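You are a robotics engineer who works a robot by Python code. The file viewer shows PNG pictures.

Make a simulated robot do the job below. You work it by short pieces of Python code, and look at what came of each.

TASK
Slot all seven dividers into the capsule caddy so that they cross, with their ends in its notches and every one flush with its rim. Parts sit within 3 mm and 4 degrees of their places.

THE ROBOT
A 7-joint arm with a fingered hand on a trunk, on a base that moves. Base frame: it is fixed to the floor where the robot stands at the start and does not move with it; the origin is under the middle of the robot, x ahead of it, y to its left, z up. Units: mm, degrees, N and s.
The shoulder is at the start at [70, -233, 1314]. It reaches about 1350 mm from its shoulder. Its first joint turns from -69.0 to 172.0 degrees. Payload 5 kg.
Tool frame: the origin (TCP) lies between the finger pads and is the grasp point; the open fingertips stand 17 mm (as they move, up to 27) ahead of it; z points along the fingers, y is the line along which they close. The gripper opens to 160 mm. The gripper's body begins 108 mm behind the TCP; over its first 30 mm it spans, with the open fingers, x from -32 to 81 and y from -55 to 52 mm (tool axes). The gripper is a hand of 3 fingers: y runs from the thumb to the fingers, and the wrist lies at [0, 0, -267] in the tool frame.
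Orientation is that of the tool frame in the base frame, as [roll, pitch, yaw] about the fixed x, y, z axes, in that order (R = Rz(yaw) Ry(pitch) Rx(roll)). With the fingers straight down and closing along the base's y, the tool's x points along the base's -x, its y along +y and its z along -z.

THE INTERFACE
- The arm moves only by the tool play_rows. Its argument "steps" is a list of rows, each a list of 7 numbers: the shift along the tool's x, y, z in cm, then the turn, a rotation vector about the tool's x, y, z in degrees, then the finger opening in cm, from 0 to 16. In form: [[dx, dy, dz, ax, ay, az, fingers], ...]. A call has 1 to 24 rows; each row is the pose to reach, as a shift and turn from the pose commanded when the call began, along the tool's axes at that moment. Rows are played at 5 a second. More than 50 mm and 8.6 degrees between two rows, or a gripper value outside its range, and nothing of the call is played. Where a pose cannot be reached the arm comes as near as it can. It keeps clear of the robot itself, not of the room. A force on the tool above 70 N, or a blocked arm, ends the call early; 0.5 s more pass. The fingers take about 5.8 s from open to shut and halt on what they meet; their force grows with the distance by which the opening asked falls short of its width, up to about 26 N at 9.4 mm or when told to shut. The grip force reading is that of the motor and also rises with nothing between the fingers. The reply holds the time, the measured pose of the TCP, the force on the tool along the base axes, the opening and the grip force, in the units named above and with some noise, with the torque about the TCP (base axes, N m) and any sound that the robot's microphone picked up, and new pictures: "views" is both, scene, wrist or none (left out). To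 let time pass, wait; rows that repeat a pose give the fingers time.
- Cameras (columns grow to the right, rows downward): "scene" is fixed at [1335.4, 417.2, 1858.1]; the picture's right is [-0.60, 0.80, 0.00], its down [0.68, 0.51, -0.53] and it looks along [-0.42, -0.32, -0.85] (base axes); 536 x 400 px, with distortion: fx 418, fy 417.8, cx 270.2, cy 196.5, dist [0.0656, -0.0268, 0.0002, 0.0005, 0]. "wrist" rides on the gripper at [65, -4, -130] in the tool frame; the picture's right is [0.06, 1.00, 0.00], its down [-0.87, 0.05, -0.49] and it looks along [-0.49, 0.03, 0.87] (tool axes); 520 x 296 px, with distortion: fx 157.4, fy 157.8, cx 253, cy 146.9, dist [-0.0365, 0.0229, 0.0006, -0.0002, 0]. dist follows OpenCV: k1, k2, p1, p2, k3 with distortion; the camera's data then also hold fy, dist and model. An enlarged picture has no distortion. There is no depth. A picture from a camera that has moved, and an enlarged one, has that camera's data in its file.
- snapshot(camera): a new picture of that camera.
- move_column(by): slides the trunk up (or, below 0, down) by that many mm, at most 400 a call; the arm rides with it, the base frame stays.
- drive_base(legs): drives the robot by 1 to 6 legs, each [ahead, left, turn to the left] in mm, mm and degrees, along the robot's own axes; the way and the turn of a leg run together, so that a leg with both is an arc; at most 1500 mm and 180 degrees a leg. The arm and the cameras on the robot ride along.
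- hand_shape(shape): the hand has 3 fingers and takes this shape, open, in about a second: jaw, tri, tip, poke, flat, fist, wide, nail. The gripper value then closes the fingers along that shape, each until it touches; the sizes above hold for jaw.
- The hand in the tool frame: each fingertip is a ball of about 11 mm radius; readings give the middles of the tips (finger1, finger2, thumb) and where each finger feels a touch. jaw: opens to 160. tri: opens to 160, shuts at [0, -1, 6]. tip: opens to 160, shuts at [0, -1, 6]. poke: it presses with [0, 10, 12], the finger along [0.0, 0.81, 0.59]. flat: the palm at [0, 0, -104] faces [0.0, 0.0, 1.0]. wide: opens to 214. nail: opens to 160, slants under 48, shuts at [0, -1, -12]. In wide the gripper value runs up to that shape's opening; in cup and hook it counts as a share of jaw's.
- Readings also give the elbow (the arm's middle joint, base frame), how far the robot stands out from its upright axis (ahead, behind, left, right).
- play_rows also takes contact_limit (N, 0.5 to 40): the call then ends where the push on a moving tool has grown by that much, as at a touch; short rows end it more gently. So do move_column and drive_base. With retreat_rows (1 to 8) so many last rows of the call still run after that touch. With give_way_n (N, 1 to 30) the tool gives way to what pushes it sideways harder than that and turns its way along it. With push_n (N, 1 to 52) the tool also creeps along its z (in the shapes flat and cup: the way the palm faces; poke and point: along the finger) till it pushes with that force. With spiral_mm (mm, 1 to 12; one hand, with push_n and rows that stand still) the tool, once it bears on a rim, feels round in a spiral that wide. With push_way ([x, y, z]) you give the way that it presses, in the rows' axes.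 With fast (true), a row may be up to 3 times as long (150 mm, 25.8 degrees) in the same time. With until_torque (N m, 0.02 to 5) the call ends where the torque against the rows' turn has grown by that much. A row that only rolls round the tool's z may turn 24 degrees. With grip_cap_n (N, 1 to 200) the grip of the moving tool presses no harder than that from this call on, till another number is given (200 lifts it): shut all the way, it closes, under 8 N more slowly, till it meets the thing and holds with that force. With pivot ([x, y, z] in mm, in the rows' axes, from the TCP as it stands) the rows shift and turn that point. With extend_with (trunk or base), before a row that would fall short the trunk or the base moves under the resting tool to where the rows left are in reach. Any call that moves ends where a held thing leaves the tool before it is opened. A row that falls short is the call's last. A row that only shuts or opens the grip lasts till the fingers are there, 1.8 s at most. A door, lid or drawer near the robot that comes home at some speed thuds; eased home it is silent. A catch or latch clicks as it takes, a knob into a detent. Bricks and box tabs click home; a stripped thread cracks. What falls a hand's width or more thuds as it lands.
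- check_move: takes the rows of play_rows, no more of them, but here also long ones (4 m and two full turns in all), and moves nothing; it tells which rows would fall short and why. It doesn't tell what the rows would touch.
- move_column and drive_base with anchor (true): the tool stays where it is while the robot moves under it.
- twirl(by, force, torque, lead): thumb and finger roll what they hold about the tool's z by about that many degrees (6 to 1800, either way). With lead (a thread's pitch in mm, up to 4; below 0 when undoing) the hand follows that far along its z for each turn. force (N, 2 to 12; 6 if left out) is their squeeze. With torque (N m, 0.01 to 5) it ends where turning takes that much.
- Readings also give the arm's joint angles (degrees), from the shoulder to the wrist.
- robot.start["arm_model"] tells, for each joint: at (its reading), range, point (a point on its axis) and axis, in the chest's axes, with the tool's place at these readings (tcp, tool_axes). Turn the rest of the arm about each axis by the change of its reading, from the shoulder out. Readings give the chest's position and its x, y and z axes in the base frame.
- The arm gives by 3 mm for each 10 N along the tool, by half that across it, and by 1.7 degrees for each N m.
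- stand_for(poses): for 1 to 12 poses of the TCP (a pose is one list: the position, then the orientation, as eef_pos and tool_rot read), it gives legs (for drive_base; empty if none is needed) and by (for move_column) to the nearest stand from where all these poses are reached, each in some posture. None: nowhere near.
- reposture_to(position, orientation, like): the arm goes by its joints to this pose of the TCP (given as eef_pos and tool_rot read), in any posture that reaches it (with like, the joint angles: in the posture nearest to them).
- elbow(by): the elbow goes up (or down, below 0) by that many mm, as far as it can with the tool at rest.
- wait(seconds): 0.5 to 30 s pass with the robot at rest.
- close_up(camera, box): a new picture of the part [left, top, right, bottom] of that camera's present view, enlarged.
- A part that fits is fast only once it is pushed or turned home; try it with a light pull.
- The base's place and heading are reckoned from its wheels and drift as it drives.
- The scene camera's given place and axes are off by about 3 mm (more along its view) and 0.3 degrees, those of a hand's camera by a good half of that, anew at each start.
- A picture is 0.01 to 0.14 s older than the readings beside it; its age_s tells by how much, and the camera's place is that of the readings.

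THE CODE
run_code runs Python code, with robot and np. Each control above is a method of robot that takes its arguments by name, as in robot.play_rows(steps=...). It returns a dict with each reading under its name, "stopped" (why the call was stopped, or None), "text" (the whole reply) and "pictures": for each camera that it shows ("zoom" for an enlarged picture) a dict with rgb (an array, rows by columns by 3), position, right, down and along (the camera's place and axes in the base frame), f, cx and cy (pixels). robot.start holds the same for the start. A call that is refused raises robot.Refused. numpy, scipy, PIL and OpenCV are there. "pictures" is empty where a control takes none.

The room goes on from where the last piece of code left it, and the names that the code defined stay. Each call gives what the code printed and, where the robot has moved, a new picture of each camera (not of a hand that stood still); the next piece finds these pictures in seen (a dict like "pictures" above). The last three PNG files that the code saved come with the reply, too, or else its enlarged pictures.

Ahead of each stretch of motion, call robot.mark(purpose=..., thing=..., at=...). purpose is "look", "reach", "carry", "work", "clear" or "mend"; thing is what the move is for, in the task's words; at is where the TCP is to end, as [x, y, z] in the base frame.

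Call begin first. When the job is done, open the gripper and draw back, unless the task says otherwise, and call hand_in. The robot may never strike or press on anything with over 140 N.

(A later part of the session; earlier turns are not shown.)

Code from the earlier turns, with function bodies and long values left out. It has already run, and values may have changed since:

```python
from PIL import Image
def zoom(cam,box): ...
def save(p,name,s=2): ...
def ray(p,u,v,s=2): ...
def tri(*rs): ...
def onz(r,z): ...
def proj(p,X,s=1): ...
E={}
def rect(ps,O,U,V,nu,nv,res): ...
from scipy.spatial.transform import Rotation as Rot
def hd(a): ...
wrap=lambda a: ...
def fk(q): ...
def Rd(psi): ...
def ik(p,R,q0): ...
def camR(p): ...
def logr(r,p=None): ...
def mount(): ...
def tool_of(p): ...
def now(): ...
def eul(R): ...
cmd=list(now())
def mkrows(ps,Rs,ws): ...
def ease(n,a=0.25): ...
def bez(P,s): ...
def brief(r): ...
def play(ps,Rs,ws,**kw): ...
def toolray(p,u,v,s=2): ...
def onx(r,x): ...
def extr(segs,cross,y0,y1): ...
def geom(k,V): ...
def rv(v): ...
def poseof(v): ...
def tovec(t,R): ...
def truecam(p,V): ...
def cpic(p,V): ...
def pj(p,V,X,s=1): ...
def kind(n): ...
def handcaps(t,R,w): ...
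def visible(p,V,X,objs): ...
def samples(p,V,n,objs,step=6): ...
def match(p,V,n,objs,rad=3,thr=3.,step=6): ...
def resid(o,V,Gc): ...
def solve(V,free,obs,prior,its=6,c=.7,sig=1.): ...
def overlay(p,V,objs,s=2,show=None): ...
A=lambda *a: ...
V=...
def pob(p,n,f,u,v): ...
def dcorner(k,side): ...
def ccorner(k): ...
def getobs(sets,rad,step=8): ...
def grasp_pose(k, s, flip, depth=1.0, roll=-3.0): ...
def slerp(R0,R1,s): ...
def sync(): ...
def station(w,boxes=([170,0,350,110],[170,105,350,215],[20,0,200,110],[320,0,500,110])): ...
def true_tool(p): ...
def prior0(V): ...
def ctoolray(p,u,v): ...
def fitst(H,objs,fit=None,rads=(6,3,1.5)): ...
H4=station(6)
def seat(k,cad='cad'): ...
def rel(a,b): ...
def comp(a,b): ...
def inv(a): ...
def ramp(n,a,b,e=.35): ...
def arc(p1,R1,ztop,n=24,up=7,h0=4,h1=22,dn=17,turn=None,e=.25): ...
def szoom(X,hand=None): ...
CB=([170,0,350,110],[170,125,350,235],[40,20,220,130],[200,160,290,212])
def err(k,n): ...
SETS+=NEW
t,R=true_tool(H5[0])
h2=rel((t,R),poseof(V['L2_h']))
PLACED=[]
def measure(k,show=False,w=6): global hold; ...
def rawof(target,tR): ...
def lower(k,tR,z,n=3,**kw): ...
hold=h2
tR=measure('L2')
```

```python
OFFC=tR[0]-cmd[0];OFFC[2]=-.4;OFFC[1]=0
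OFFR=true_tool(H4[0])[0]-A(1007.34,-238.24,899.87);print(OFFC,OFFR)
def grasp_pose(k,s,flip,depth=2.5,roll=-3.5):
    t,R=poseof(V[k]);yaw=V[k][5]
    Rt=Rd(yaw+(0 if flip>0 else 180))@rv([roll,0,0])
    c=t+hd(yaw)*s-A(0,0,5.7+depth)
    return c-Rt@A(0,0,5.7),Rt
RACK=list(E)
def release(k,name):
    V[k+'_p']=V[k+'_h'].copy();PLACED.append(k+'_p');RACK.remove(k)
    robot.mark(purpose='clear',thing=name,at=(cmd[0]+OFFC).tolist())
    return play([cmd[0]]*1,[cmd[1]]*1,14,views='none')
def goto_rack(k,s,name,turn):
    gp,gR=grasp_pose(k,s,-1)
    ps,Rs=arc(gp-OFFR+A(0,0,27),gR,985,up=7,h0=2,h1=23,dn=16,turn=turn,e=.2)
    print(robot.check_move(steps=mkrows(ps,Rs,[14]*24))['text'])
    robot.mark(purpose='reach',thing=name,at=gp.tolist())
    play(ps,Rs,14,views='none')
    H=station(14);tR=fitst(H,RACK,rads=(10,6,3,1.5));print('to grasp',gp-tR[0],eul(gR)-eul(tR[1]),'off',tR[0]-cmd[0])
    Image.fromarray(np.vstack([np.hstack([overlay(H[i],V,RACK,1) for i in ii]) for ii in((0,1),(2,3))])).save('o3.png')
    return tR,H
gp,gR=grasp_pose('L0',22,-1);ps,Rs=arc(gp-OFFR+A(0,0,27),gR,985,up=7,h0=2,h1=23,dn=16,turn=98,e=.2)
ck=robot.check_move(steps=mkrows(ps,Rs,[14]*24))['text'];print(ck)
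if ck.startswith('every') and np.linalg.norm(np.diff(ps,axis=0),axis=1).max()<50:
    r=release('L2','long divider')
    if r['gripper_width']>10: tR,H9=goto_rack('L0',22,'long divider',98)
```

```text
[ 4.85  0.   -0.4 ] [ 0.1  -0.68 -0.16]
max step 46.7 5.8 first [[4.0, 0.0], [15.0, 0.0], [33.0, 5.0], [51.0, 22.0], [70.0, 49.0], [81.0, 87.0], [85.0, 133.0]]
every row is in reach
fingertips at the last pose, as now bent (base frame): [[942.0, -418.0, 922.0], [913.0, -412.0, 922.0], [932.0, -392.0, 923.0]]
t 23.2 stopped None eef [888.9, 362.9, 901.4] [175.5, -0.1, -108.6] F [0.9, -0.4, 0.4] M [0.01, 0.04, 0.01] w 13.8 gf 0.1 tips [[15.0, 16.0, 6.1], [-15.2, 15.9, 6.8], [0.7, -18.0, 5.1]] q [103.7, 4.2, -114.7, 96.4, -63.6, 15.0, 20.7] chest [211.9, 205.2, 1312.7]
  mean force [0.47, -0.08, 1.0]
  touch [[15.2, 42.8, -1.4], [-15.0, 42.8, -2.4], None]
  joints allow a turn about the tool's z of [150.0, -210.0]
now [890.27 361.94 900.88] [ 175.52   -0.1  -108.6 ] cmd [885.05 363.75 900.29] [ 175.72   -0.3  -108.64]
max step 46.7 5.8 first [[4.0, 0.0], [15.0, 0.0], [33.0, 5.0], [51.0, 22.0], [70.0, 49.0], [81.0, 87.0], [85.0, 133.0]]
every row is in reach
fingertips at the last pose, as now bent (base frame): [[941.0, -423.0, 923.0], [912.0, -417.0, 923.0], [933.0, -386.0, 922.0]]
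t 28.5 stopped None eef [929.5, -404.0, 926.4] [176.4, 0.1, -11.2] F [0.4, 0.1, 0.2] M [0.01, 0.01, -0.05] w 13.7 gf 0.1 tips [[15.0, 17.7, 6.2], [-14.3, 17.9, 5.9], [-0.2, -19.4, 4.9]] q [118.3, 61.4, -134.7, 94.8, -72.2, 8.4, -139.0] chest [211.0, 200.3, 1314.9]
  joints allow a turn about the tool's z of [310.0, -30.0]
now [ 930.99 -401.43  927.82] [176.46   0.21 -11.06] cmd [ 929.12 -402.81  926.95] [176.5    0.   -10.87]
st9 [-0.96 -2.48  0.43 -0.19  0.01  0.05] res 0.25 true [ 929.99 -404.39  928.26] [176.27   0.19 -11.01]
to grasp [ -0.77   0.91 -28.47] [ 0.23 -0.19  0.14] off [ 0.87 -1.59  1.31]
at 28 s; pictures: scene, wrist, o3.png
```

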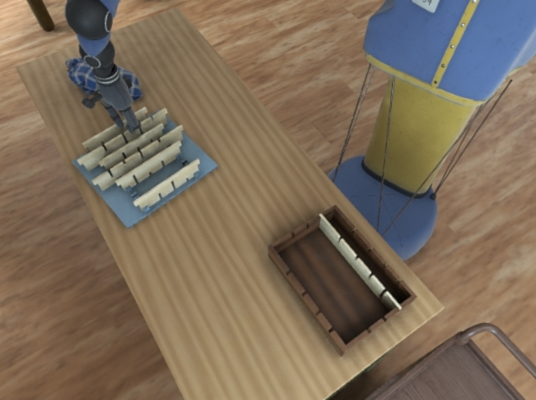

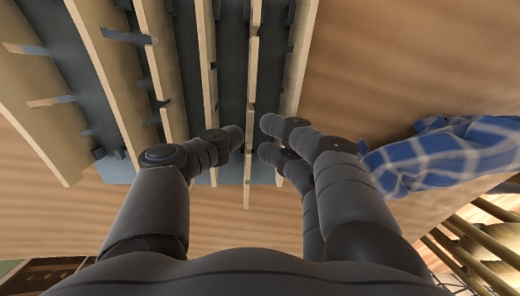

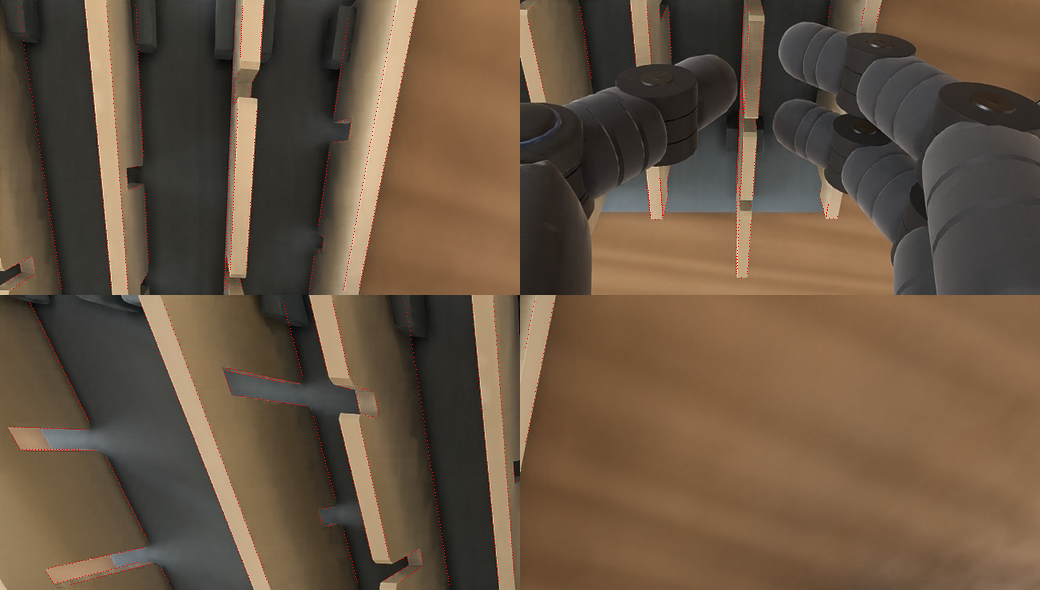

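```python
def refit(new):
    global SETS
    base=getobs(SETS,1.5);sts={p.get('st') for p,_,_ in SETS+new};ns={n for _,m,_ in SETS+new for n in m}
    free=[k for k in V if k in sts or k in ns or k in('dim','cdim','p','q','dd','sc','wc')]
    for rad in(2.5,1.5):
        e,S=solve(V,free,base+getobs(new,rad),prior0,its=3,c=.5)
    SETS+=new;print(e,{k:V[k] for k in('wc','cad','L0','S0')})
refit([(p,list(RACK),list(RACK)) for p in H9])
CBOX=([262,198,350,264],[335,240,423,306],[305,295,393,361],[262,245,350,311],[345,275,433,341],[305,198,393,264],[300,245,388,311])
def check_caddy(show=False):
    Ss=[zoom('scene',list(b)) for b in CBOX];ob=['cad']+PLACED;c0=V['cad'].copy()
    def pr(V):
        r=[(V['cad']-c0)/A(3,3,.001,.001,.001,1)]
        for m in PLACED:
            t,R=rel(seat(kind(m)),poseof(V[m]));r.append(np.r_[t,eul(R)]/A(.6,.6,3,2,1,.3))
        return np.concatenate(r)
    for rad in(4,2.5,1.5): e,S=solve(V,ob,getobs([(p,ob,ob) for p in Ss],rad,5),pr,c=.5,its=4)
    print('res',round(e,2),'caddy shift',V['cad']-c0)
    for m in PLACED: err(kind(m),m)
    if show:
        Image.fromarray(np.vstack([np.hstack([overlay(Ss[i],V,ob,1) for i in ii]) for ii in((0,1),(3,2))])).save('o4.png')
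    return Ss
check_caddy()
def grab(k,s,tR):
    global hold
    gp,gR=grasp_pose(k,s,-1,depth=.6);p1=cmd[0]+gp-tR[0]
    R1=slerp(cmd[1],rawof((gp,gR),tR)[1],[.5])[0];n=5;sh=np.minimum(1,(np.arange(n)+1)/2)
    r=play(cmd[0]+np.c_[sh,sh,ease(n,.35)]*(p1-cmd[0]),slerp(cmd[1],R1,sh),14,views='none',contact_limit=4)
    if r['stopped']: return None
    H=station(14);tR=fitst(H,RACK);d=grasp_pose(k,s,-1,depth=2.)[0]-tR[0];print('left',d)
    if np.abs(d[:2]).max()>2.2 or abs(d[2])>4: return None
    p1=cmd[0]+A(0,0,np.clip(d[2],-1.5,0))
    r=play([p1,p1],[cmd[1]]*2,0,views='none',grip_cap_n=16)
    H=station(6);tR=fitst(H,RACK,[m for m in RACK if m!=k] or RACK)
    hold=rel(tR,poseof(V[k]));print('hold',hold[0],eul(hold[1]),'off',tR[0]-cmd[0])
    Image.fromarray(np.hstack([overlay(H[i],V,RACK,1) for i in(0,1)])).save('o3.png')
    return tR
tR=grab('L0',22,true_tool(H9[0]))
```

```text
0.14323840914664673 {'wc': array([ 1.09, -1.18, -1.89, -0.05,  0.08, -0.13]), 'cad': array([935.43, 324.76, 903.98,   0.  ,  -0.  , -18.98]), 'L0': array([ 951.43, -407.22,  901.92,    0.09,    0.  ,  169.24]), 'S0': array([ 945.03, -451.04,  901.92,    0.19,   -0.  ,  169.25])}
res 0.15 caddy shift [ 0. -0. -0.  0. -0. -0.]
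L2_p top [-0.52  0.22  0.02] rpy [ 0.05 -0.04  0.06] bottom ends [-139.48    0.13  -56.08] [138.52   0.41 -55.89]
t 30.1 stopped None eef [928.6, -405.3, 901.2] [176.4, 0.1, -11.1] F [-0.7, 0.6, 2.1] M [-0.08, -0.01, -0.01] w 13.7 gf 0.1 tips [[15.0, 17.7, 6.2], [-14.3, 17.9, 5.9], [-0.2, -19.4, 4.9]] q [113.9, 62.4, -131.1, 94.3, -72.1, 6.2, -139.5] chest [211.0, 200.4, 1314.4]
  touch [[14.7, 40.3, -0.3], None, None]
  joints allow a turn about the tool's z of [310.0, -30.0]
now [ 929.52 -403.44  902.35] [176.31   0.21 -11.08] cmd [ 928.23 -402.59  900.22] [176.56  -0.08 -10.74]
st10 [-0.92 -0.58 -0.51  0.04 -0.06  0.01] res 0.21 true [ 928.72 -403.95  901.77] [176.35   0.16 -11.07]
left [ 1.16  1.17 -1.86]
t 31.0 stopped None eef [927.8, -404.0, 899.4] [176.4, 0.1, -11.1] F [0.2, 0.1, 0.3] M [0.0, 0.02, 0.01] w 0.0 gf 14.6 tips [[14.9, 10.9, 6.8], [-14.8, 10.4, 8.1], [-0.5, -14.5, 6.5]] q [113.8, 62.4, -131.1, 94.3, -71.9, 6.2, -139.4] chest [210.9, 200.5, 1314.4]
  touch [[14.7, 1.3, 7.2], [-14.8, 2.2, 7.1], [-0.2, -4.6, 6.4]]
  joints allow a turn about the tool's z of [310.0, -30.0]
now [ 928.55 -402.99  900.48] [176.43   0.08 -11.1 ] cmd [ 928.23 -402.59  898.72] [176.56  -0.08 -10.74]
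st11 [-0.09 -0.21 -0.23 -0.05  0.    0.04] res 0.16 true [ 928.46 -403.35  900.25] [176.39   0.07 -11.06]
hold [23.28 -0.49 -1.73] [176.47  -0.09 179.71] off [ 0.23 -0.75  1.53]
at 31 s; pictures: scene, wrist, o3.png
```

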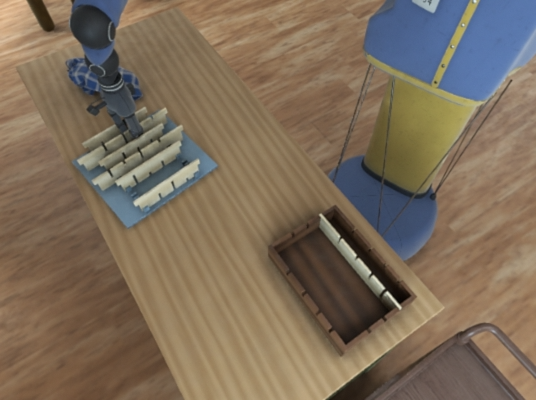

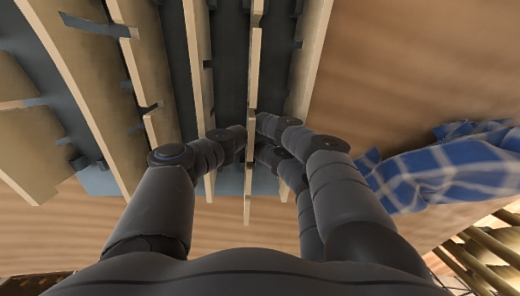

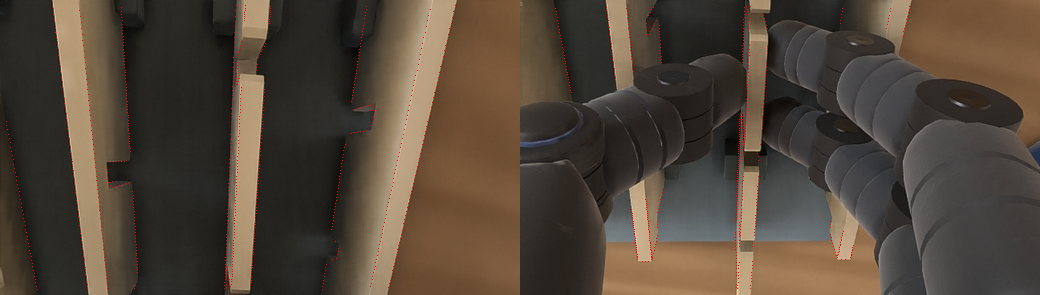

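```python
def carry(k,name,turn,z=63,dyaw=0.15):
    sp,sR=seat(k);tp,tRr=comp((sp+A(0,0,z),sR),inv(hold))
    ps,Rs=arc(tp-OFFC,rv([0,0,dyaw])@tRr,1003,turn=turn,h1=23,e=.2)
    ck=robot.check_move(steps=mkrows(ps,Rs,[0]*24))['text'];assert ck.startswith('every'),ck
    robot.mark(purpose='carry',thing=name,at=(tp-A(0,0,z)).tolist())
    return play(ps,Rs,0,views='none')
sp,sR=seat('L0');tp,tRr=comp((sp+A(0,0,63),sR),inv(hold))
def arc2(p1,R1,ztop,turn,up=6,h0=3,dn=17,n=24,e=.17): return arc(p1,R1,ztop,n=n,up=up,h0=h0,h1=n-1,dn=dn,turn=turn,e=e)
ps,Rs=arc2(tp-OFFC,rv([0,0,.15])@tRr,1003,-98)
ck=robot.check_move(steps=mkrows(ps,Rs,[0]*24))['text'];print(ck)
if ck.startswith('every'):
    robot.mark(purpose='carry',thing='long divider',at=(tp-A(0,0,63)).tolist())
    r=play(ps,Rs,0,views='none');tR=measure('L0')
```

```text
max step 46.0 5.9 first [[6.0, 0.0], [25.0, 0.0], [52.0, 0.0], [79.0, 7.0], [98.0, 27.0], [104.0, 60.0], [104.0, 105.0]]
every row is in reach
fingertips at the last pose, as now bent (base frame): [[915.0, 339.0, 959.0], [925.0, 368.0, 959.0], [944.0, 345.0, 958.0]]
t 36.1 stopped None eef [930.9, 350.6, 965.5] [176.6, 0.1, -109.3] F [-0.3, 0.0, -0.6] M [0.04, 0.02, 0.01] w 0.0 gf 16.0 tips [[14.4, 9.6, 6.7], [-15.4, 11.3, 6.1], [0.4, -13.0, 5.7]] q [105.7, 6.1, -110.3, 92.9, -69.6, 17.7, 16.4] chest [211.8, 205.0, 1314.5]
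  touch [[15.9, 1.4, 5.3], [-15.2, 3.8, 6.2], [-0.3, -3.7, 6.0]]
  joints allow a turn about the tool's z of [160.0, -210.0]
now [931.23 349.54 965.45] [ 176.48    0.15 -109.42] cmd [927.3  350.51 965.71] [ 176.47    0.08 -109.13]
st12 [ 0.65  1.52 -0.21 -0.06 -0.04  0.01] res 0.13 true [931.97 350.93 965.18] [ 176.54    0.12 -109.41]
res 0.17 sd [0.09 0.07 0.19 0.07 0.09 0.03] hold [22.97 -0.39 -3.29] [175.45   0.41 178.73] off [ 4.69  0.48 -0.54]
L0_h top [ 0.71  0.37 64.41] rpy [-1.09 -0.58  0.82] bottom ends [-137.68   -2.69    7.01] [140.28   1.31   9.84]
at 36 s; pictures: scene, wrist, o1.png
```

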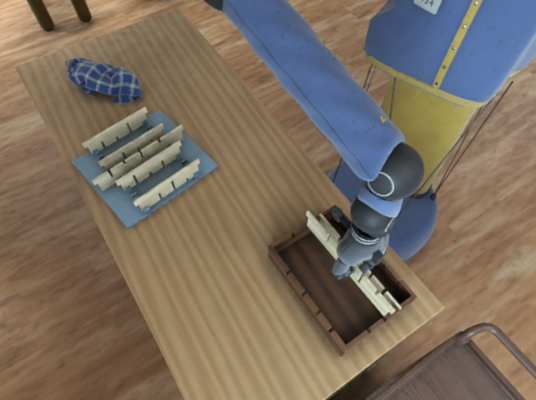

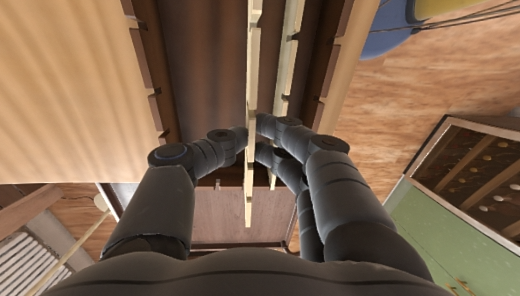

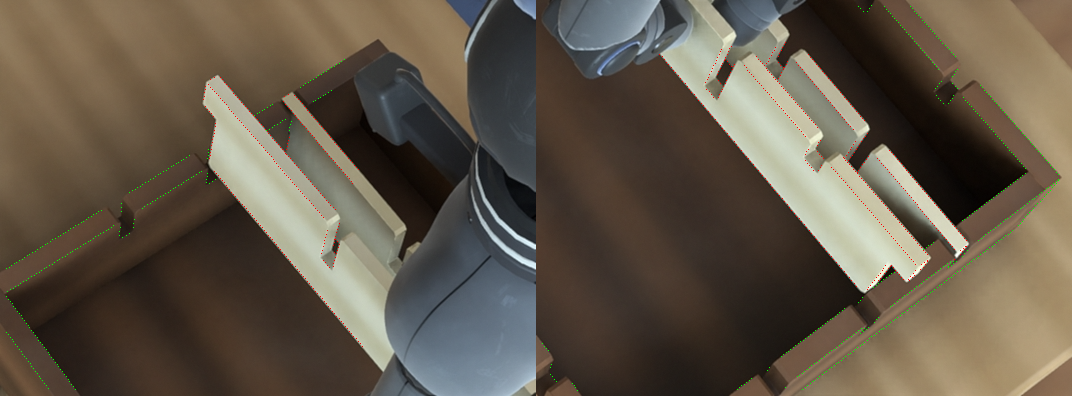

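```python
r=lower('L0',tR,22,n=9,contact_limit=4)
tR=measure('L0')
```

```text
t 38.5 stopped stopped in row 8: the force on the tool changed by as much as was asked; the commanded pose now lies on the row's line, as far along as the tool got eef [931.7, 349.9, 933.5] [175.5, -0.4, -110.0] F [1.1, 3.0, 0.3] M [0.02, 0.01, 0.01] w 0.0 gf 15.7 tips [[14.4, 9.6, 6.7], [-15.4, 11.3, 6.1], [0.4, -13.0, 5.7]] q [103.3, 5.8, -111.2, 91.6, -69.0, 16.9, 15.8] chest [211.7, 205.2, 1314.5]
  touch [[15.2, 2.2, 6.6], [-14.3, 2.9, 6.2], [-0.4, -3.8, 6.4]]
  joints allow a turn about the tool's z of [160.0, -210.0]
  stopped in row 8 the force on the tool changed by as much as was asked; the commanded pose now lies on the row's line, as far along as the tool got
now [930.28 348.91 932.43] [ 175.49   -0.42 -109.84] cmd [930.28 348.91 932.43] [ 175.49   -0.42 -109.84]
st13 [ 1.96  1.03  1.24  0.07 -0.09 -0.01] res 0.14 true [932.46 350.09 933.76] [ 175.55   -0.32 -109.85]
res 0.15 sd [0.06 0.07 0.14 0.04 0.07 0.02] hold [22.69 -0.38 -3.76] [175.32  -0.81 178.37] off [2.21 1.23 1.33]
L0_h top [ 0.37 -0.29 33.64] rpy [-0.21  1.03  0.83] bottom ends [-139.59   -2.52  -19.86] [138.33   1.5  -24.84]
at 39 s; pictures: scene, wrist, o1.png
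```

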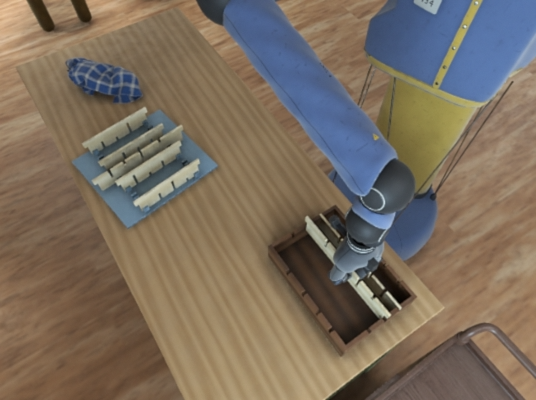

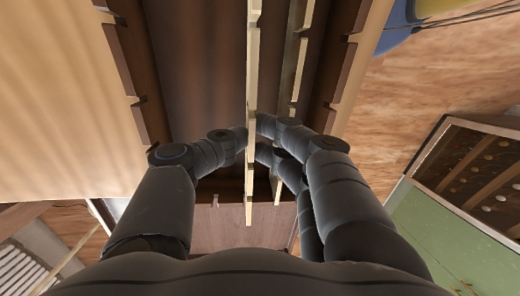

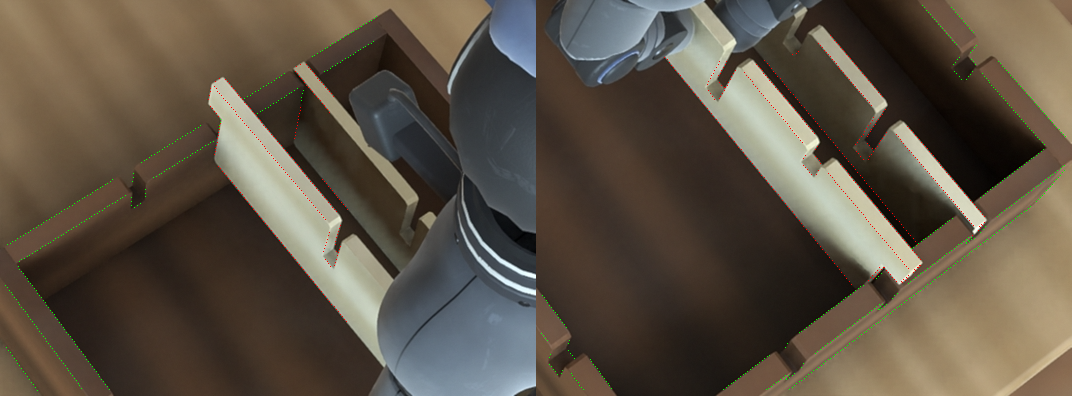

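```python
cmd[0]=tR[0]-A(4.69,.48,-.5);cmd[1]=Rot.from_euler('xyz',[175.4,-.5,-109.95],degrees=True).as_matrix()
def play(ps,Rs,ws,**kw):
    if np.isscalar(ws): ws=[ws]*len(ps)
    n0=now()[0];p0=cmd[0].copy()
    r=robot.play_rows(steps=mkrows(ps,Rs,ws),**kw);logr(r);brief(r)
    if r['stopped'] is None: cmd[0],cmd[1]=np.array(ps[-1],float),Rs[-1]
    else:
        x=p0+(now()[0]+np.array(r['eef_pos']))/2-n0;P=np.vstack([p0,ps]);s=np.linspace(0,len(ps),50*len(ps)+1)
        Q=np.stack([np.interp(s,np.arange(len(P)),P[:,i]) for i in range(3)],1);j=np.linalg.norm(Q-x,axis=1).argmin()
        cmd[0],cmd[1]=Q[j],Rs[min(len(Rs)-1,int(s[j]))]
    print('cmd',cmd[0],eul(cmd[1]))
    return r
def lower(k,tR,z,n=3,bias=(0,0),gain=1.,**kw):
    sp,sR=seat(k);dR=slerp(poseof(V[k+'_h'])[1],sR,[gain])[0]
    p1,R1=rawof(comp((sp+sR@A(*bias,z),dR),inv(hold)),tR)
    s=ease(n,.35);sh=np.minimum(1,(np.arange(n)+1)/2)
    ps=cmd[0]+np.c_[sh,sh,s]*(p1-cmd[0])
    return play(ps,slerp(cmd[1],R1,sh),0,views='none',**kw)
r=lower('L0',tR,22,n=4,bias=(.5,0),contact_limit=6)
tR=measure('L0')
```

```text
t 39.7 stopped None eef [931.6, 349.4, 921.9] [175.2, 0.5, -110.8] F [1.0, 1.8, 0.1] M [0.01, -0.02, -0.02] w 0.0 gf 15.7 tips [[14.4, 9.6, 6.7], [-15.4, 11.3, 6.1], [1.0, -11.7, 5.6]] q [102.2, 6.5, -111.1, 91.8, -68.1, 15.7, 16.5] chest [211.8, 205.1, 1314.5]
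  touch [[14.8, 1.4, 6.1], [-15.1, 3.1, 6.0], [-0.6, -4.3, 5.9]]
  joints allow a turn about the tool's z of [160.0, -210.0]
cmd [927.88 349.84 923.03] [ 175.16    0.52 -110.78]
st14 [ 0.72 -0.07 -0.54 -0.06  0.01  0.05] res 0.12 true [933.07 349.42 922.06] [ 175.24    0.56 -110.82]
res 0.15 sd [0.06 0.08 0.14 0.04 0.07 0.02] hold [22.76 -0.3  -3.89] [175.31  -0.98 178.47] off [ 5.18 -0.41 -0.97]
L0_h top [-0.25 -0.63 21.72] rpy [ 0.05  0.29 -0.24] bottom ends [-139.53    0.    -33.58] [138.46  -1.17 -34.99]
at 40 s; pictures: scene, wrist, o1.png
```

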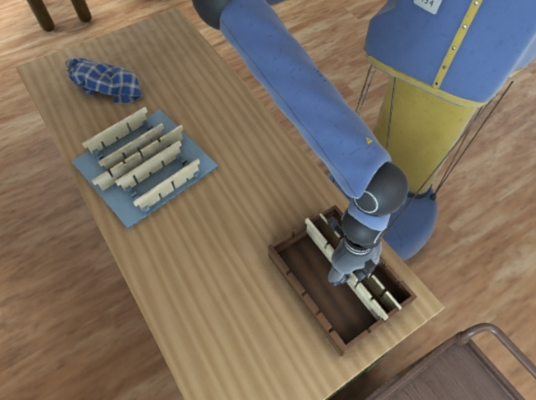

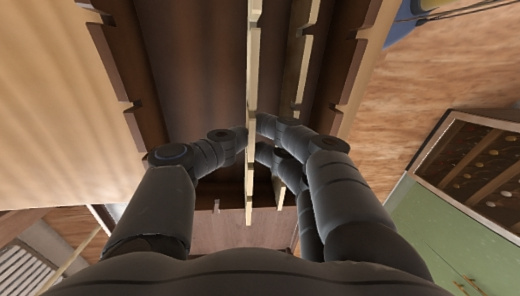

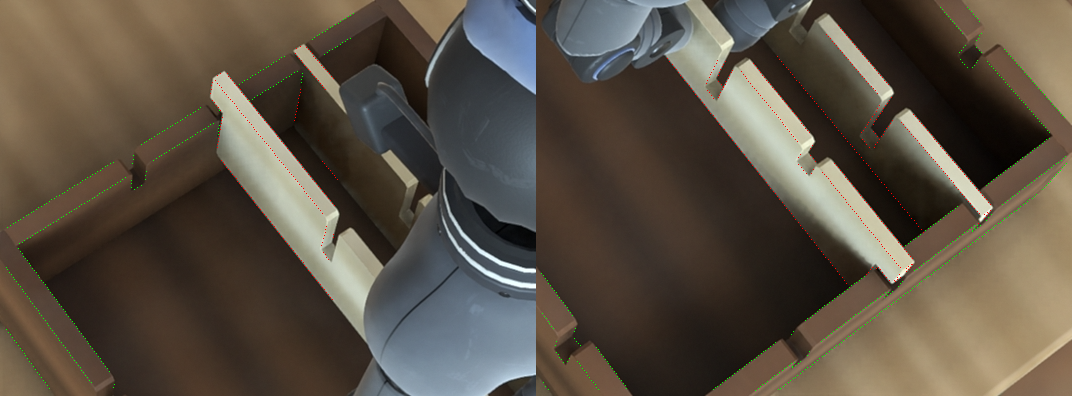

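```python
r=lower('L0',tR,-0.5,n=6,bias=(.5,0),gain=.8,contact_limit=6)
tR=measure('L0')
```

```text
t 41.3 stopped None eef [931.3, 350.7, 900.3] [175.2, 0.5, -110.8] F [-0.9, -0.5, 1.3] M [-0.01, -0.03, 0.03] w 0.0 gf 16.2 tips [[14.4, 9.6, 6.7], [-15.4, 11.3, 6.1], [0.3, -12.9, 5.2]] q [100.7, 6.1, -111.8, 91.1, -67.4, 14.5, 16.1] chest [211.7, 204.9, 1314.5]
  touch [[14.9, 1.5, 5.7], [-15.0, 3.4, 5.8], [-0.1, -3.7, 5.8]]
  joints allow a turn about the tool's z of [160.0, -210.0]
cmd [927.47 350.79 900.9 ] [ 175.19    0.75 -110.59]
st15 [-0.1   0.35 -0.64  0.05 -0.03 -0.07] res 0.12 true [933.08 350.67 900.57] [ 175.24    0.57 -110.75]
res 0.16 sd [0.06 0.09 0.15 0.06 0.08 0.02] hold [23.02 -0.48 -3.75] [175.57  -0.83 178.37] off [ 5.62 -0.1  -0.34]
L0_h top [ 0.7  -0.43  0.06] rpy [ 0.32  0.14 -0.07] bottom ends [-138.44    0.06  -55.6 ] [139.56  -0.29 -56.27]
at 41 s; pictures: scene, wrist, o1.png
```

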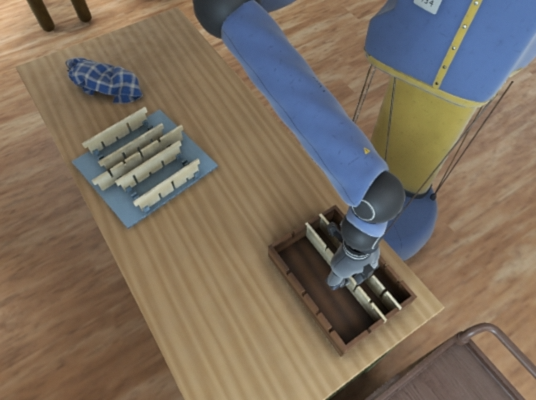

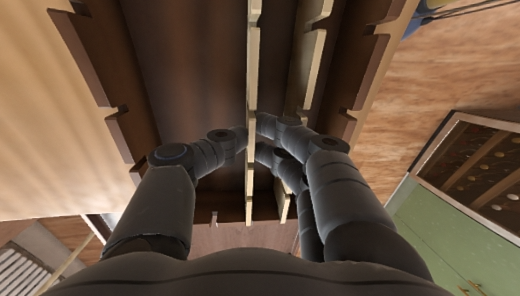

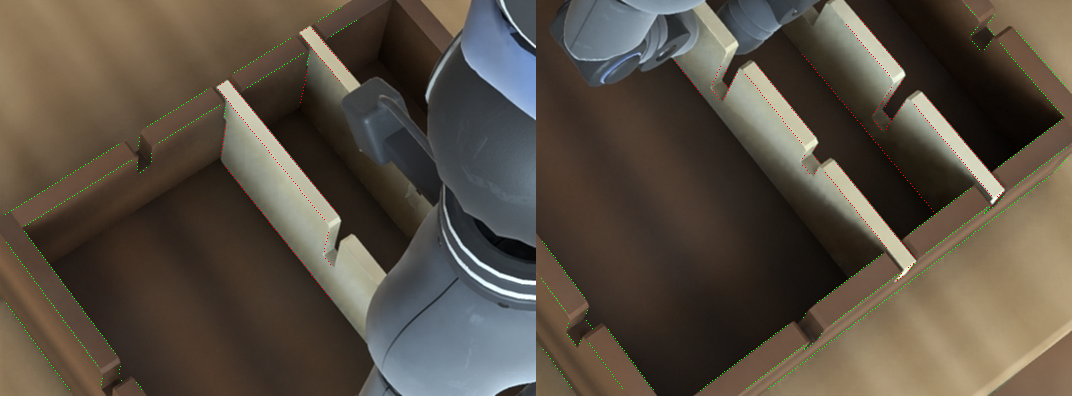

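```python
OFFC=A(5.2,-.1,-.5);OFFR=A(.8,-.5,.3);WO=12.5
def release(k,name,w=None):
    V[k+'_p']=V[k+'_h'].copy();PLACED.append(k+'_p');RACK.remove(k)
    robot.mark(purpose='clear',thing=name,at=(cmd[0]+OFFC).tolist())
    return play([cmd[0]],[cmd[1]],w or WO,views='none')
def goto_rack(k,s,name,turn):
    gp,gR=grasp_pose(k,s,-1)
    ps,Rs=arc(gp-OFFR+A(0,0,27),rv([0,0,.15])@gR,985,up=7,h0=2,h1=23,dn=16,turn=turn,e=.2)
    ck=robot.check_move(steps=mkrows(ps,Rs,[WO]*24))['text'];assert ck.startswith('every'),ck
    robot.mark(purpose='reach',thing=name,at=gp.tolist())
    play(ps,Rs,WO,views='none')
    H=station(14);tR=fitst(H,RACK,rads=(10,6,3,1.5));print('to grasp',gp-tR[0],wrap(eul(gR)-eul(tR[1])),'off',tR[0]-cmd[0])
    Image.fromarray(np.hstack([overlay(H[i],V,RACK,1) for i in(0,1)])).save('o3.png')
    return tR,H
r=release('L0','long divider')
if r['gripper_width']>10:
    tR,H=goto_rack('L1',22,'long divider',-81);check_caddy()
```

```text
t 43.3 stopped None eef [931.3, 350.2, 899.8] [175.0, 0.5, -110.8] F [1.2, -0.4, 2.2] M [0.01, 0.11, -0.02] w 11.8 gf 0.0 tips [[14.7, 15.3, 5.9], [-14.9, 17.0, 6.6], [0.1, -19.5, 5.1]] q [100.7, 6.1, -111.8, 91.1, -67.4, 14.6, 16.1] chest [211.8, 205.0, 1314.5]
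  mean force [0.6, -0.11, 0.8]
  touch [[16.4, 42.3, -1.8], None, None]
  joints allow a turn about the tool's z of [160.0, -210.0]
cmd [927.47 350.79 900.9 ] [ 175.19    0.75 -110.59]
max step 41.7 4.8 first [[4.0, 0.0], [15.0, 0.0], [33.0, 5.0], [51.0, 19.0], [69.0, 43.0], [80.0, 77.0], [84.0, 118.0]]
t 49.1 stopped None eef [994.0, -326.3, 926.1] [176.6, 0.1, 169.5] F [0.2, -0.3, 0.5] M [-0.01, 0.0, -0.02] w 11.7 gf 0.2 tips [[15.0, 17.2, 6.5], [-14.9, 17.0, 6.6], [0.1, -19.5, 5.1]] q [108.2, 57.7, -121.3, 89.4, -72.0, 12.0, 41.4] chest [210.9, 201.1, 1314.4]
  joints allow a turn about the tool's z of [130.0, -220.0]
cmd [ 993.09 -326.03  926.12] [176.5    0.   169.39]
st16 [-0.56  0.12  0.48  0.03  0.06  0.03] res 0.12 true [ 993.4  -326.45  926.36] [176.6    0.03 169.5 ]
to grasp [  0.49  -0.08 -26.94] [-0.1  -0.03 -0.25] off [ 0.31 -0.42  0.24]
res 0.15 caddy shift [-0.01 -0.   -0.    0.   -0.   -0.  ]
L2_p top [-0.49  0.22  0.62] rpy [-0.08 -0.08 -0.03] bottom ends [-139.41    0.21  -55.59] [138.59   0.08 -55.18]
L0_p top [ 0.63  0.02 -0.11] rpy [ 0.01 -0.05 -0.07] bottom ends [-138.33    0.2   -56.23] [139.67  -0.15 -56.  ]
at 49 s; pictures: scene, wrist, o3.png
```

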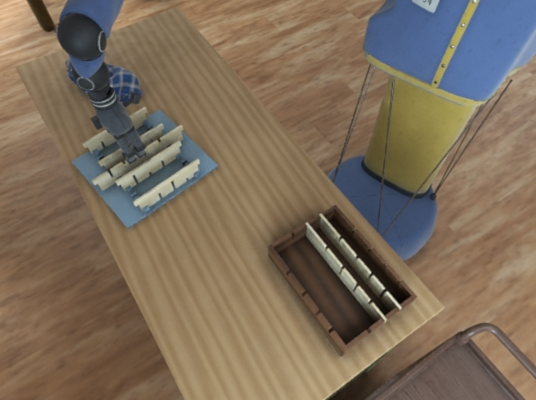

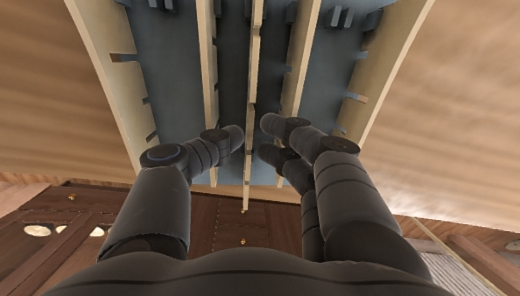

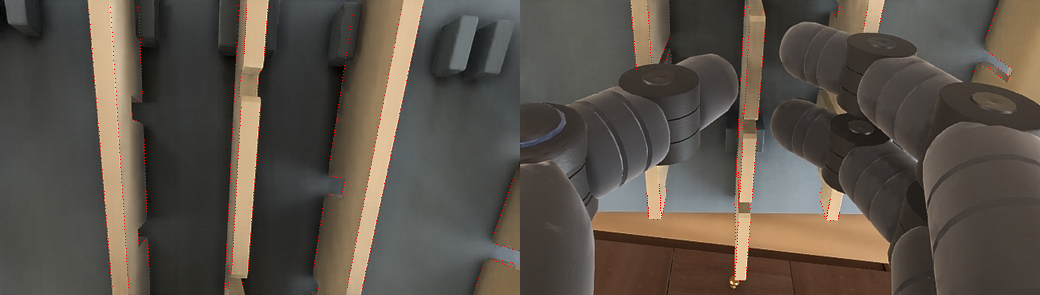

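```python
def grab(k,s,tR,d0=-.6,d1=1.2,cap=16):
    global hold
    gp,gR=grasp_pose(k,s,-1,depth=d0);p1=cmd[0]+gp-tR[0]
    R1=slerp(cmd[1],rawof((gp,gR),tR)[1],[.5])[0];n=5;sh=np.minimum(1,(np.arange(n)+1)/2)
    r=play(cmd[0]+np.c_[sh,sh,ease(n,.35)]*(p1-cmd[0]),slerp(cmd[1],R1,sh),WO,views='none',contact_limit=4)
    if r['stopped']: return None
    H=station(14);tR=fitst(H,RACK);d=grasp_pose(k,s,-1,depth=d1)[0]-tR[0];print('left',d)
    if np.abs(d[:2]).max()>2.2 or abs(d[2])>4: return None
    p1=cmd[0]+A(0,0,np.clip(d[2],-1.5,0))
    r=play([p1,p1],[cmd[1]]*2,0,views='none',grip_cap_n=cap)
    H=station(6);tR=fitst(H,RACK,[m for m in RACK if m!=k] or RACK)
    hold=rel(tR,poseof(V[k]));print('hold',hold[0],eul(hold[1]),'off',tR[0]-cmd[0])
    Image.fromarray(np.hstack([overlay(H[i],V,RACK,1) for i in(0,1)])).save('o3.png')
    return tR
tR=grab('L1',22,tR)
```

```text
t 50.8 stopped None eef [993.9, -325.8, 903.5] [176.4, -0.2, 169.0] F [-0.1, 0.1, 0.1] M [-0.01, -0.02, 0.0] w 11.7 gf 0.1 tips [[15.0, 17.2, 6.5], [-14.9, 17.0, 6.6], [0.1, -19.5, 5.1]] q [106.1, 57.6, -121.1, 88.8, -70.4, 11.2, 41.8] chest [210.9, 201.1, 1314.4]
  joints allow a turn about the tool's z of [130.0, -220.0]
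cmd [ 993.58 -326.11  902.28] [176.45  -0.01 169.27]
st17 [-0.78 -0.2  -0.75 -0.08  0.04  0.02] res 0.12 true [ 994.09 -326.52  902.88] [176.57  -0.11 169.01]
left [-0.2  -0.01 -2.16]
t 51.7 stopped None eef [995.0, -328.0, 900.3] [176.4, -0.2, 169.0] F [-0.1, 0.2, 0.4] M [0.01, 0.01, 0.01] w 1.2 gf 16.4 tips [[14.8, 11.2, 6.4], [-15.3, 11.3, 6.5], [0.3, -12.4, 5.2]] q [105.9, 57.5, -121.1, 88.7, -70.3, 11.1, 41.8] chest [211.0, 201.0, 1314.4]
  touch [[15.3, 3.3, 6.3], [-15.4, 3.0, 6.1], [0.2, -2.7, 4.7]]
  joints allow a turn about the tool's z of [130.0, -220.0]
cmd [ 993.58 -326.11  900.78] [176.45  -0.01 169.27]
st18 [-1.46  0.1  -0.55 -0.01  0.1   0.06] res 0.11 true [ 994.44 -326.43  900.5 ] [176.57  -0.09 169.  ]
hold [22.53  0.14 -1.39] [176.47   0.08 179.75] off [ 0.86 -0.32 -0.28]
at 52 s; pictures: scene, wrist, o3.png
```

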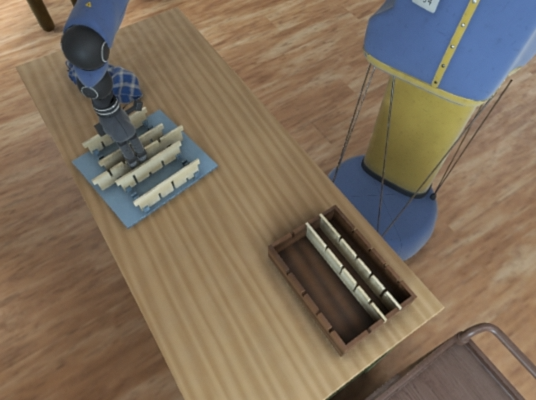

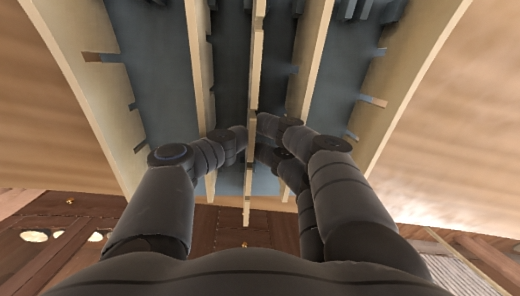

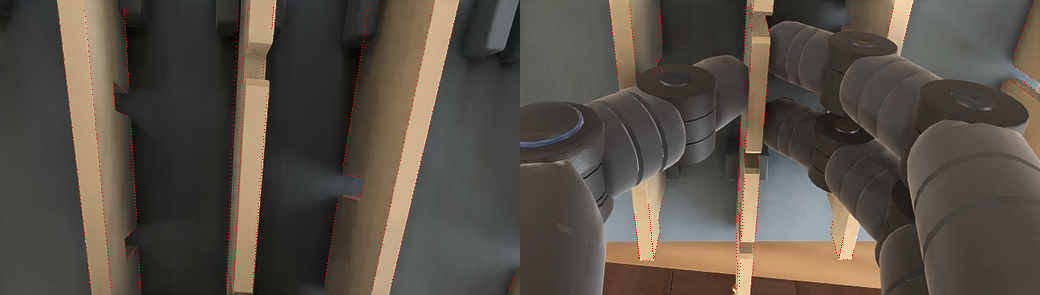

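```python
def carry(k,name,turn,z=62,dyaw=0.15):
    sp,sR=seat(k);tp,tRr=comp((sp+A(0,0,z),sR),inv(hold))
    ps,Rs=arc2(tp-OFFC,rv([0,0,dyaw])@tRr,1003,turn)
    ck=robot.check_move(steps=mkrows(ps,Rs,[0]*24))['text'];assert ck.startswith('every'),ck
    robot.mark(purpose='carry',thing=name,at=(tp-A(0,0,z)).tolist())
    return play(ps,Rs,0,views='none')
hold=(hold[0],Rot.from_euler('xyz',eul(hold[1])+A(-.8,.4,0),degrees=True).as_matrix())
r=carry('L1','long divider',82);tR=measure('L1')
```

```text
max step 40.6 4.9 first [[6.0, 0.0], [25.0, 0.0], [51.0, 0.0], [77.0, 6.0], [96.0, 23.0], [102.0, 53.0], [102.0, 92.0]]
t 57.0 stopped None eef [973.7, 334.4, 962.8] [175.6, -0.3, -109.3] F [1.0, 0.5, -0.8] M [-0.03, 0.03, -0.01] w 1.3 gf 16.7 tips [[14.8, 11.2, 6.4], [-15.3, 11.3, 6.5], [-0.1, -12.3, 4.4]] q [107.6, 5.2, -115.4, 87.4, -66.4, 22.6, 11.6] chest [212.1, 205.0, 1313.9]
  touch [[15.8, 2.9, 5.8], [-15.4, 3.3, 5.5], [-0.1, -2.4, 4.9]]
  joints allow a turn about the tool's z of [160.0, -200.0]
cmd [970.74 334.72 964.89] [ 175.67   -0.49 -109.05]
st19 [ 0.34  0.86  0.16 -0.04  0.01  0.11] res 0.13 true [975.17 334.49 963.04] [ 175.62   -0.26 -109.19]
res 0.14 sd [0.07 0.08 0.17 0.04 0.08 0.02] hold [22.31  0.95 -2.13] [ 175.31    0.19 -179.83] off [ 4.37 -0.19 -1.85]
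L1_h top [-0.14  1.5  61.37] rpy [-0.34  0.1  -0.39] bottom ends [-139.23    2.12    5.61] [138.76   0.21   5.14]
at 57 s; pictures: scene, wrist, o1.png
```

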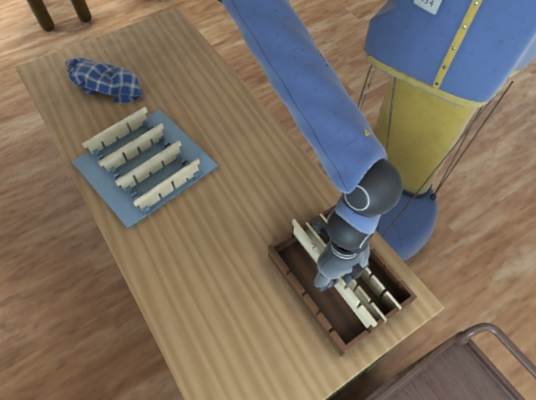

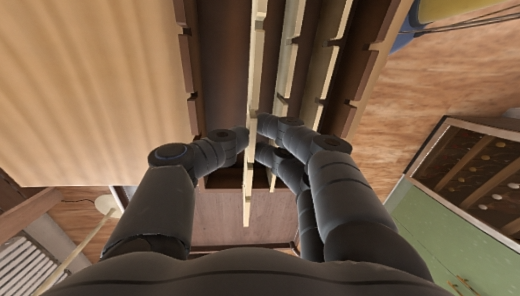

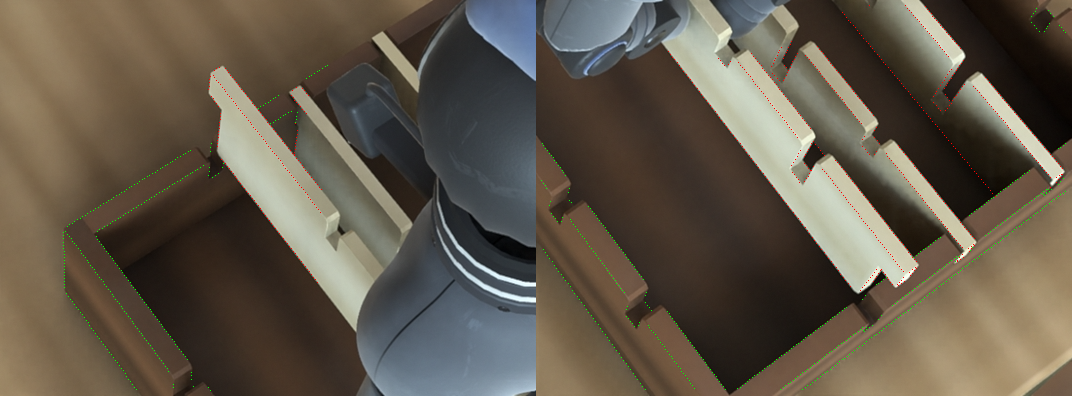

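```python
r=lower('L1',tR,42,n=5,gain=.8,contact_limit=5)
tR=measure('L1')
```

```text
t 58.7 stopped None eef [975.8, 334.3, 945.9] [175.2, -0.6, -109.3] F [0.4, 0.2, -0.4] M [-0.01, -0.06, 0.0] w 1.3 gf 15.9 tips [[14.8, 11.2, 6.4], [-15.3, 11.3, 6.5], [-0.1, -12.3, 4.4]] q [106.7, 4.7, -116.6, 86.6, -65.4, 22.5, 11.4] chest [212.2, 205.0, 1314.2]
  touch [[15.1, 3.0, 5.6], [-15.7, 2.9, 5.9], [0.3, -2.9, 4.9]]
  joints allow a turn about the tool's z of [160.0, -200.0]
cmd [972.08 334.42 945.55] [ 175.4    -0.41 -108.73]
st20 [ 1.52  0.42 -0.13 -0.08  0.03 -0.01] res 0.18 true [976.97 333.83 944.82] [ 175.26   -0.63 -109.23]
res 0.18 sd [0.06 0.08 0.16 0.04 0.08 0.02] hold [22.44  0.95 -1.92] [ 175.25    0.32 -179.84] off [ 4.87 -0.58 -0.73]
L1_h top [-0.31 -0.44 43.08] rpy [-0.02  0.33 -0.43] bottom ends [-139.63    0.57  -12.11] [138.36  -1.49 -13.72]
at 59 s; pictures: scene, wrist, o1.png
```

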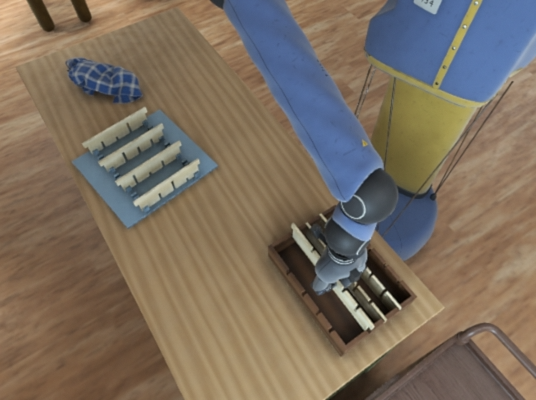

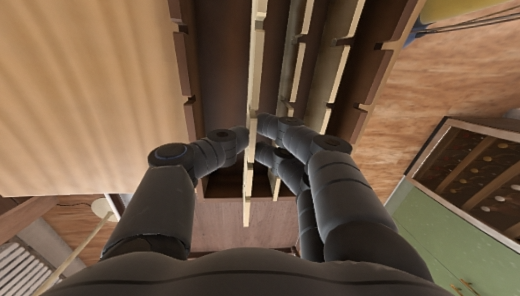

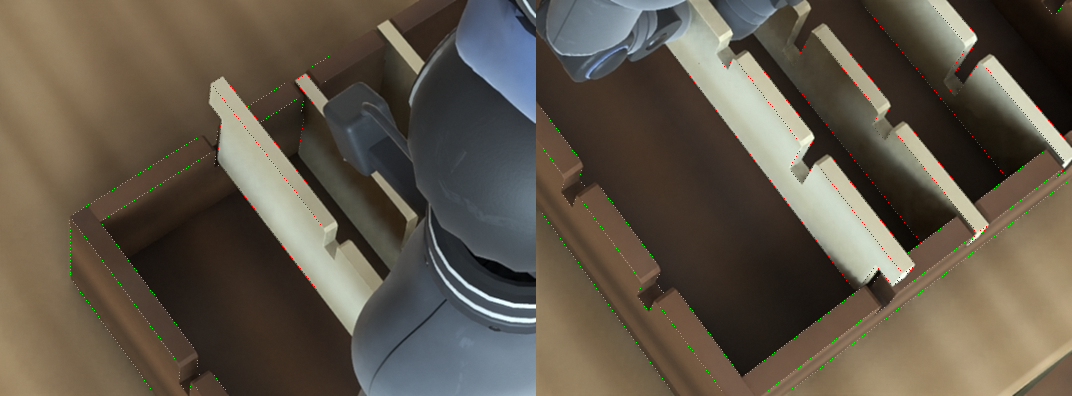

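```python
r=lower('L1',tR,-.7,n=9,gain=.6,contact_limit=6)
tR=measure('L1')
```

```text
t 61.6 stopped None eef [976.0, 334.4, 901.7] [175.3, -0.4, -108.7] F [-0.1, 1.1, 3.9] M [0.01, -0.04, -0.01] w 1.5 gf 16.1 tips [[14.8, 11.2, 6.4], [-15.3, 11.3, 6.5], [-0.1, -12.3, 4.4]] q [103.6, 4.2, -117.7, 85.7, -64.0, 20.0, 10.6] chest [212.1, 205.2, 1314.3]
  touch [[15.0, 3.4, 5.9], [-14.5, 3.3, 5.8], [0.3, -3.1, 5.1]]
  joints allow a turn about the tool's z of [170.0, -200.0]
cmd [971.67 334.9  901.84] [ 175.39   -0.21 -108.48]
st21 [ 0.46  0.92 -1.46  0.05 -0.05  0.11] res 0.13 true [976.44 334.63 901.57] [ 175.23   -0.39 -108.73]
res 0.16 sd [0.05 0.1  0.16 0.05 0.09 0.02] hold [22.34  0.99 -2.3 ] [ 175.25    0.38 -179.83] off [ 4.78 -0.24 -0.28]
L1_h top [0.4  0.12 0.11] rpy [0.04 0.05 0.06] bottom ends [-138.65    0.02  -55.78] [139.35   0.3  -56.  ]
at 62 s; pictures: scene, wrist, o1.png
```

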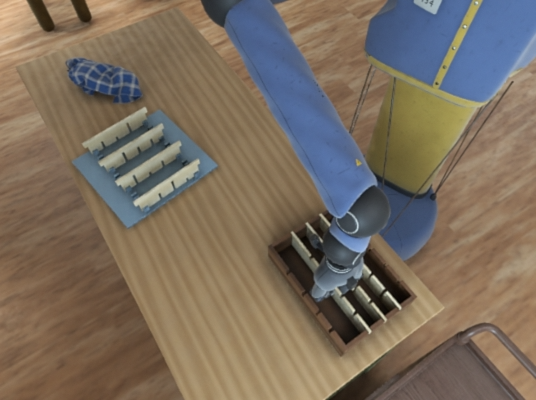

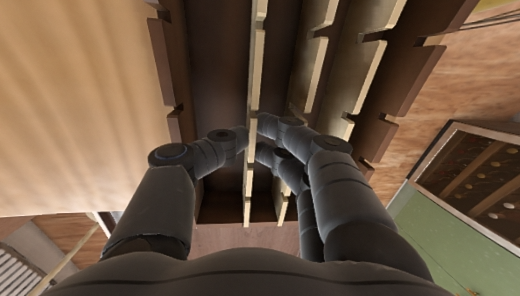

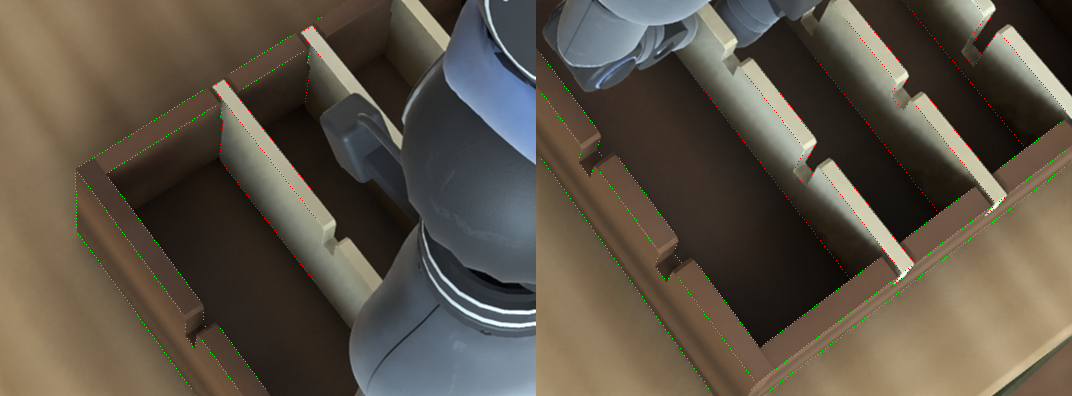

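```python
OFFC=A(4.7,-.3,-.7);OFFR=A(.6,-.8,.6)
_gp=grasp_pose
def grasp_pose(k,s,flip,depth=2.5,roll=-4.):
    return _gp(k,s,1 if k[0]=='S' else -1,depth,roll)
r=release('L1','long divider')
if r['gripper_width']>10:
    tR,H=goto_rack('S3',68,'short divider',98);check_caddy(True)
```

```text
t 62.8 stopped None eef [974.6, 334.3, 900.9] [175.3, -0.5, -108.8] F [-0.1, 1.1, -0.6] M [0.01, -0.04, 0.0] w 10.2 gf 0.1 tips [[15.5, 16.0, 7.2], [-15.3, 15.9, 6.8], [0.3, -18.2, 4.9]] q [103.6, 4.2, -117.7, 85.7, -64.0, 20.0, 10.7] chest [212.1, 205.1, 1314.2]
  mean force [0.28, 0.35, 1.26]
  joints allow a turn about the tool's z of [170.0, -200.0]
cmd [971.67 334.9  901.84] [ 175.39   -0.21 -108.48]
max step 34.0 5.8 first [[4.0, 0.0], [15.0, 0.0], [33.0, 4.0], [51.0, 15.0], [69.0, 35.0], [79.0, 62.0], [83.0, 94.0]]
t 68.5 stopped None eef [1061.5, -204.7, 926.3] [175.8, 0.1, -11.1] F [0.3, 0.0, -0.4] M [0.02, -0.01, -0.02] w 10.1 gf 0.1 tips [[15.5, 16.0, 7.2], [-15.3, 16.0, 7.1], [0.3, -18.2, 4.9]] q [110.1, 39.8, -129.1, 85.5, -69.0, 14.5, -125.7] chest [211.4, 200.4, 1313.0]
  joints allow a turn about the tool's z of [300.0, -50.0]
cmd [1060.59 -202.86  925.83] [176.    0.  -10.6]
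st22 [-0.14 -0.26 -0.33 -0.05  0.02  0.1 ] res 0.21 true [1062.98 -204.49  926.17] [175.7    0.13 -10.97]
to grasp [ -1.79   0.83 -26.74] [ 0.3  -0.13  0.23] off [ 2.39 -1.63  0.34]
res 0.15 caddy shift [-0. -0. -0.  0. -0. -0.]
L2_p top [-0.54  0.27  0.08] rpy [0.08 0.05 0.03] bottom ends [-139.59    0.28  -55.8 ] [138.41   0.42 -56.04]
L0_p top [ 0.6  -0.11  0.21] rpy [ 0.05 -0.11 -0.1 ] bottom ends [-138.29    0.18  -56.07] [139.71  -0.31 -55.51]
L1_p top [ 0.27 -0.04  0.76] rpy [ 0.07 -0.19  0.02] bottom ends [-138.54   -0.02  -55.7 ] [139.46   0.06 -54.79]
at 69 s; pictures: scene, wrist, o3.png, o4.png
```

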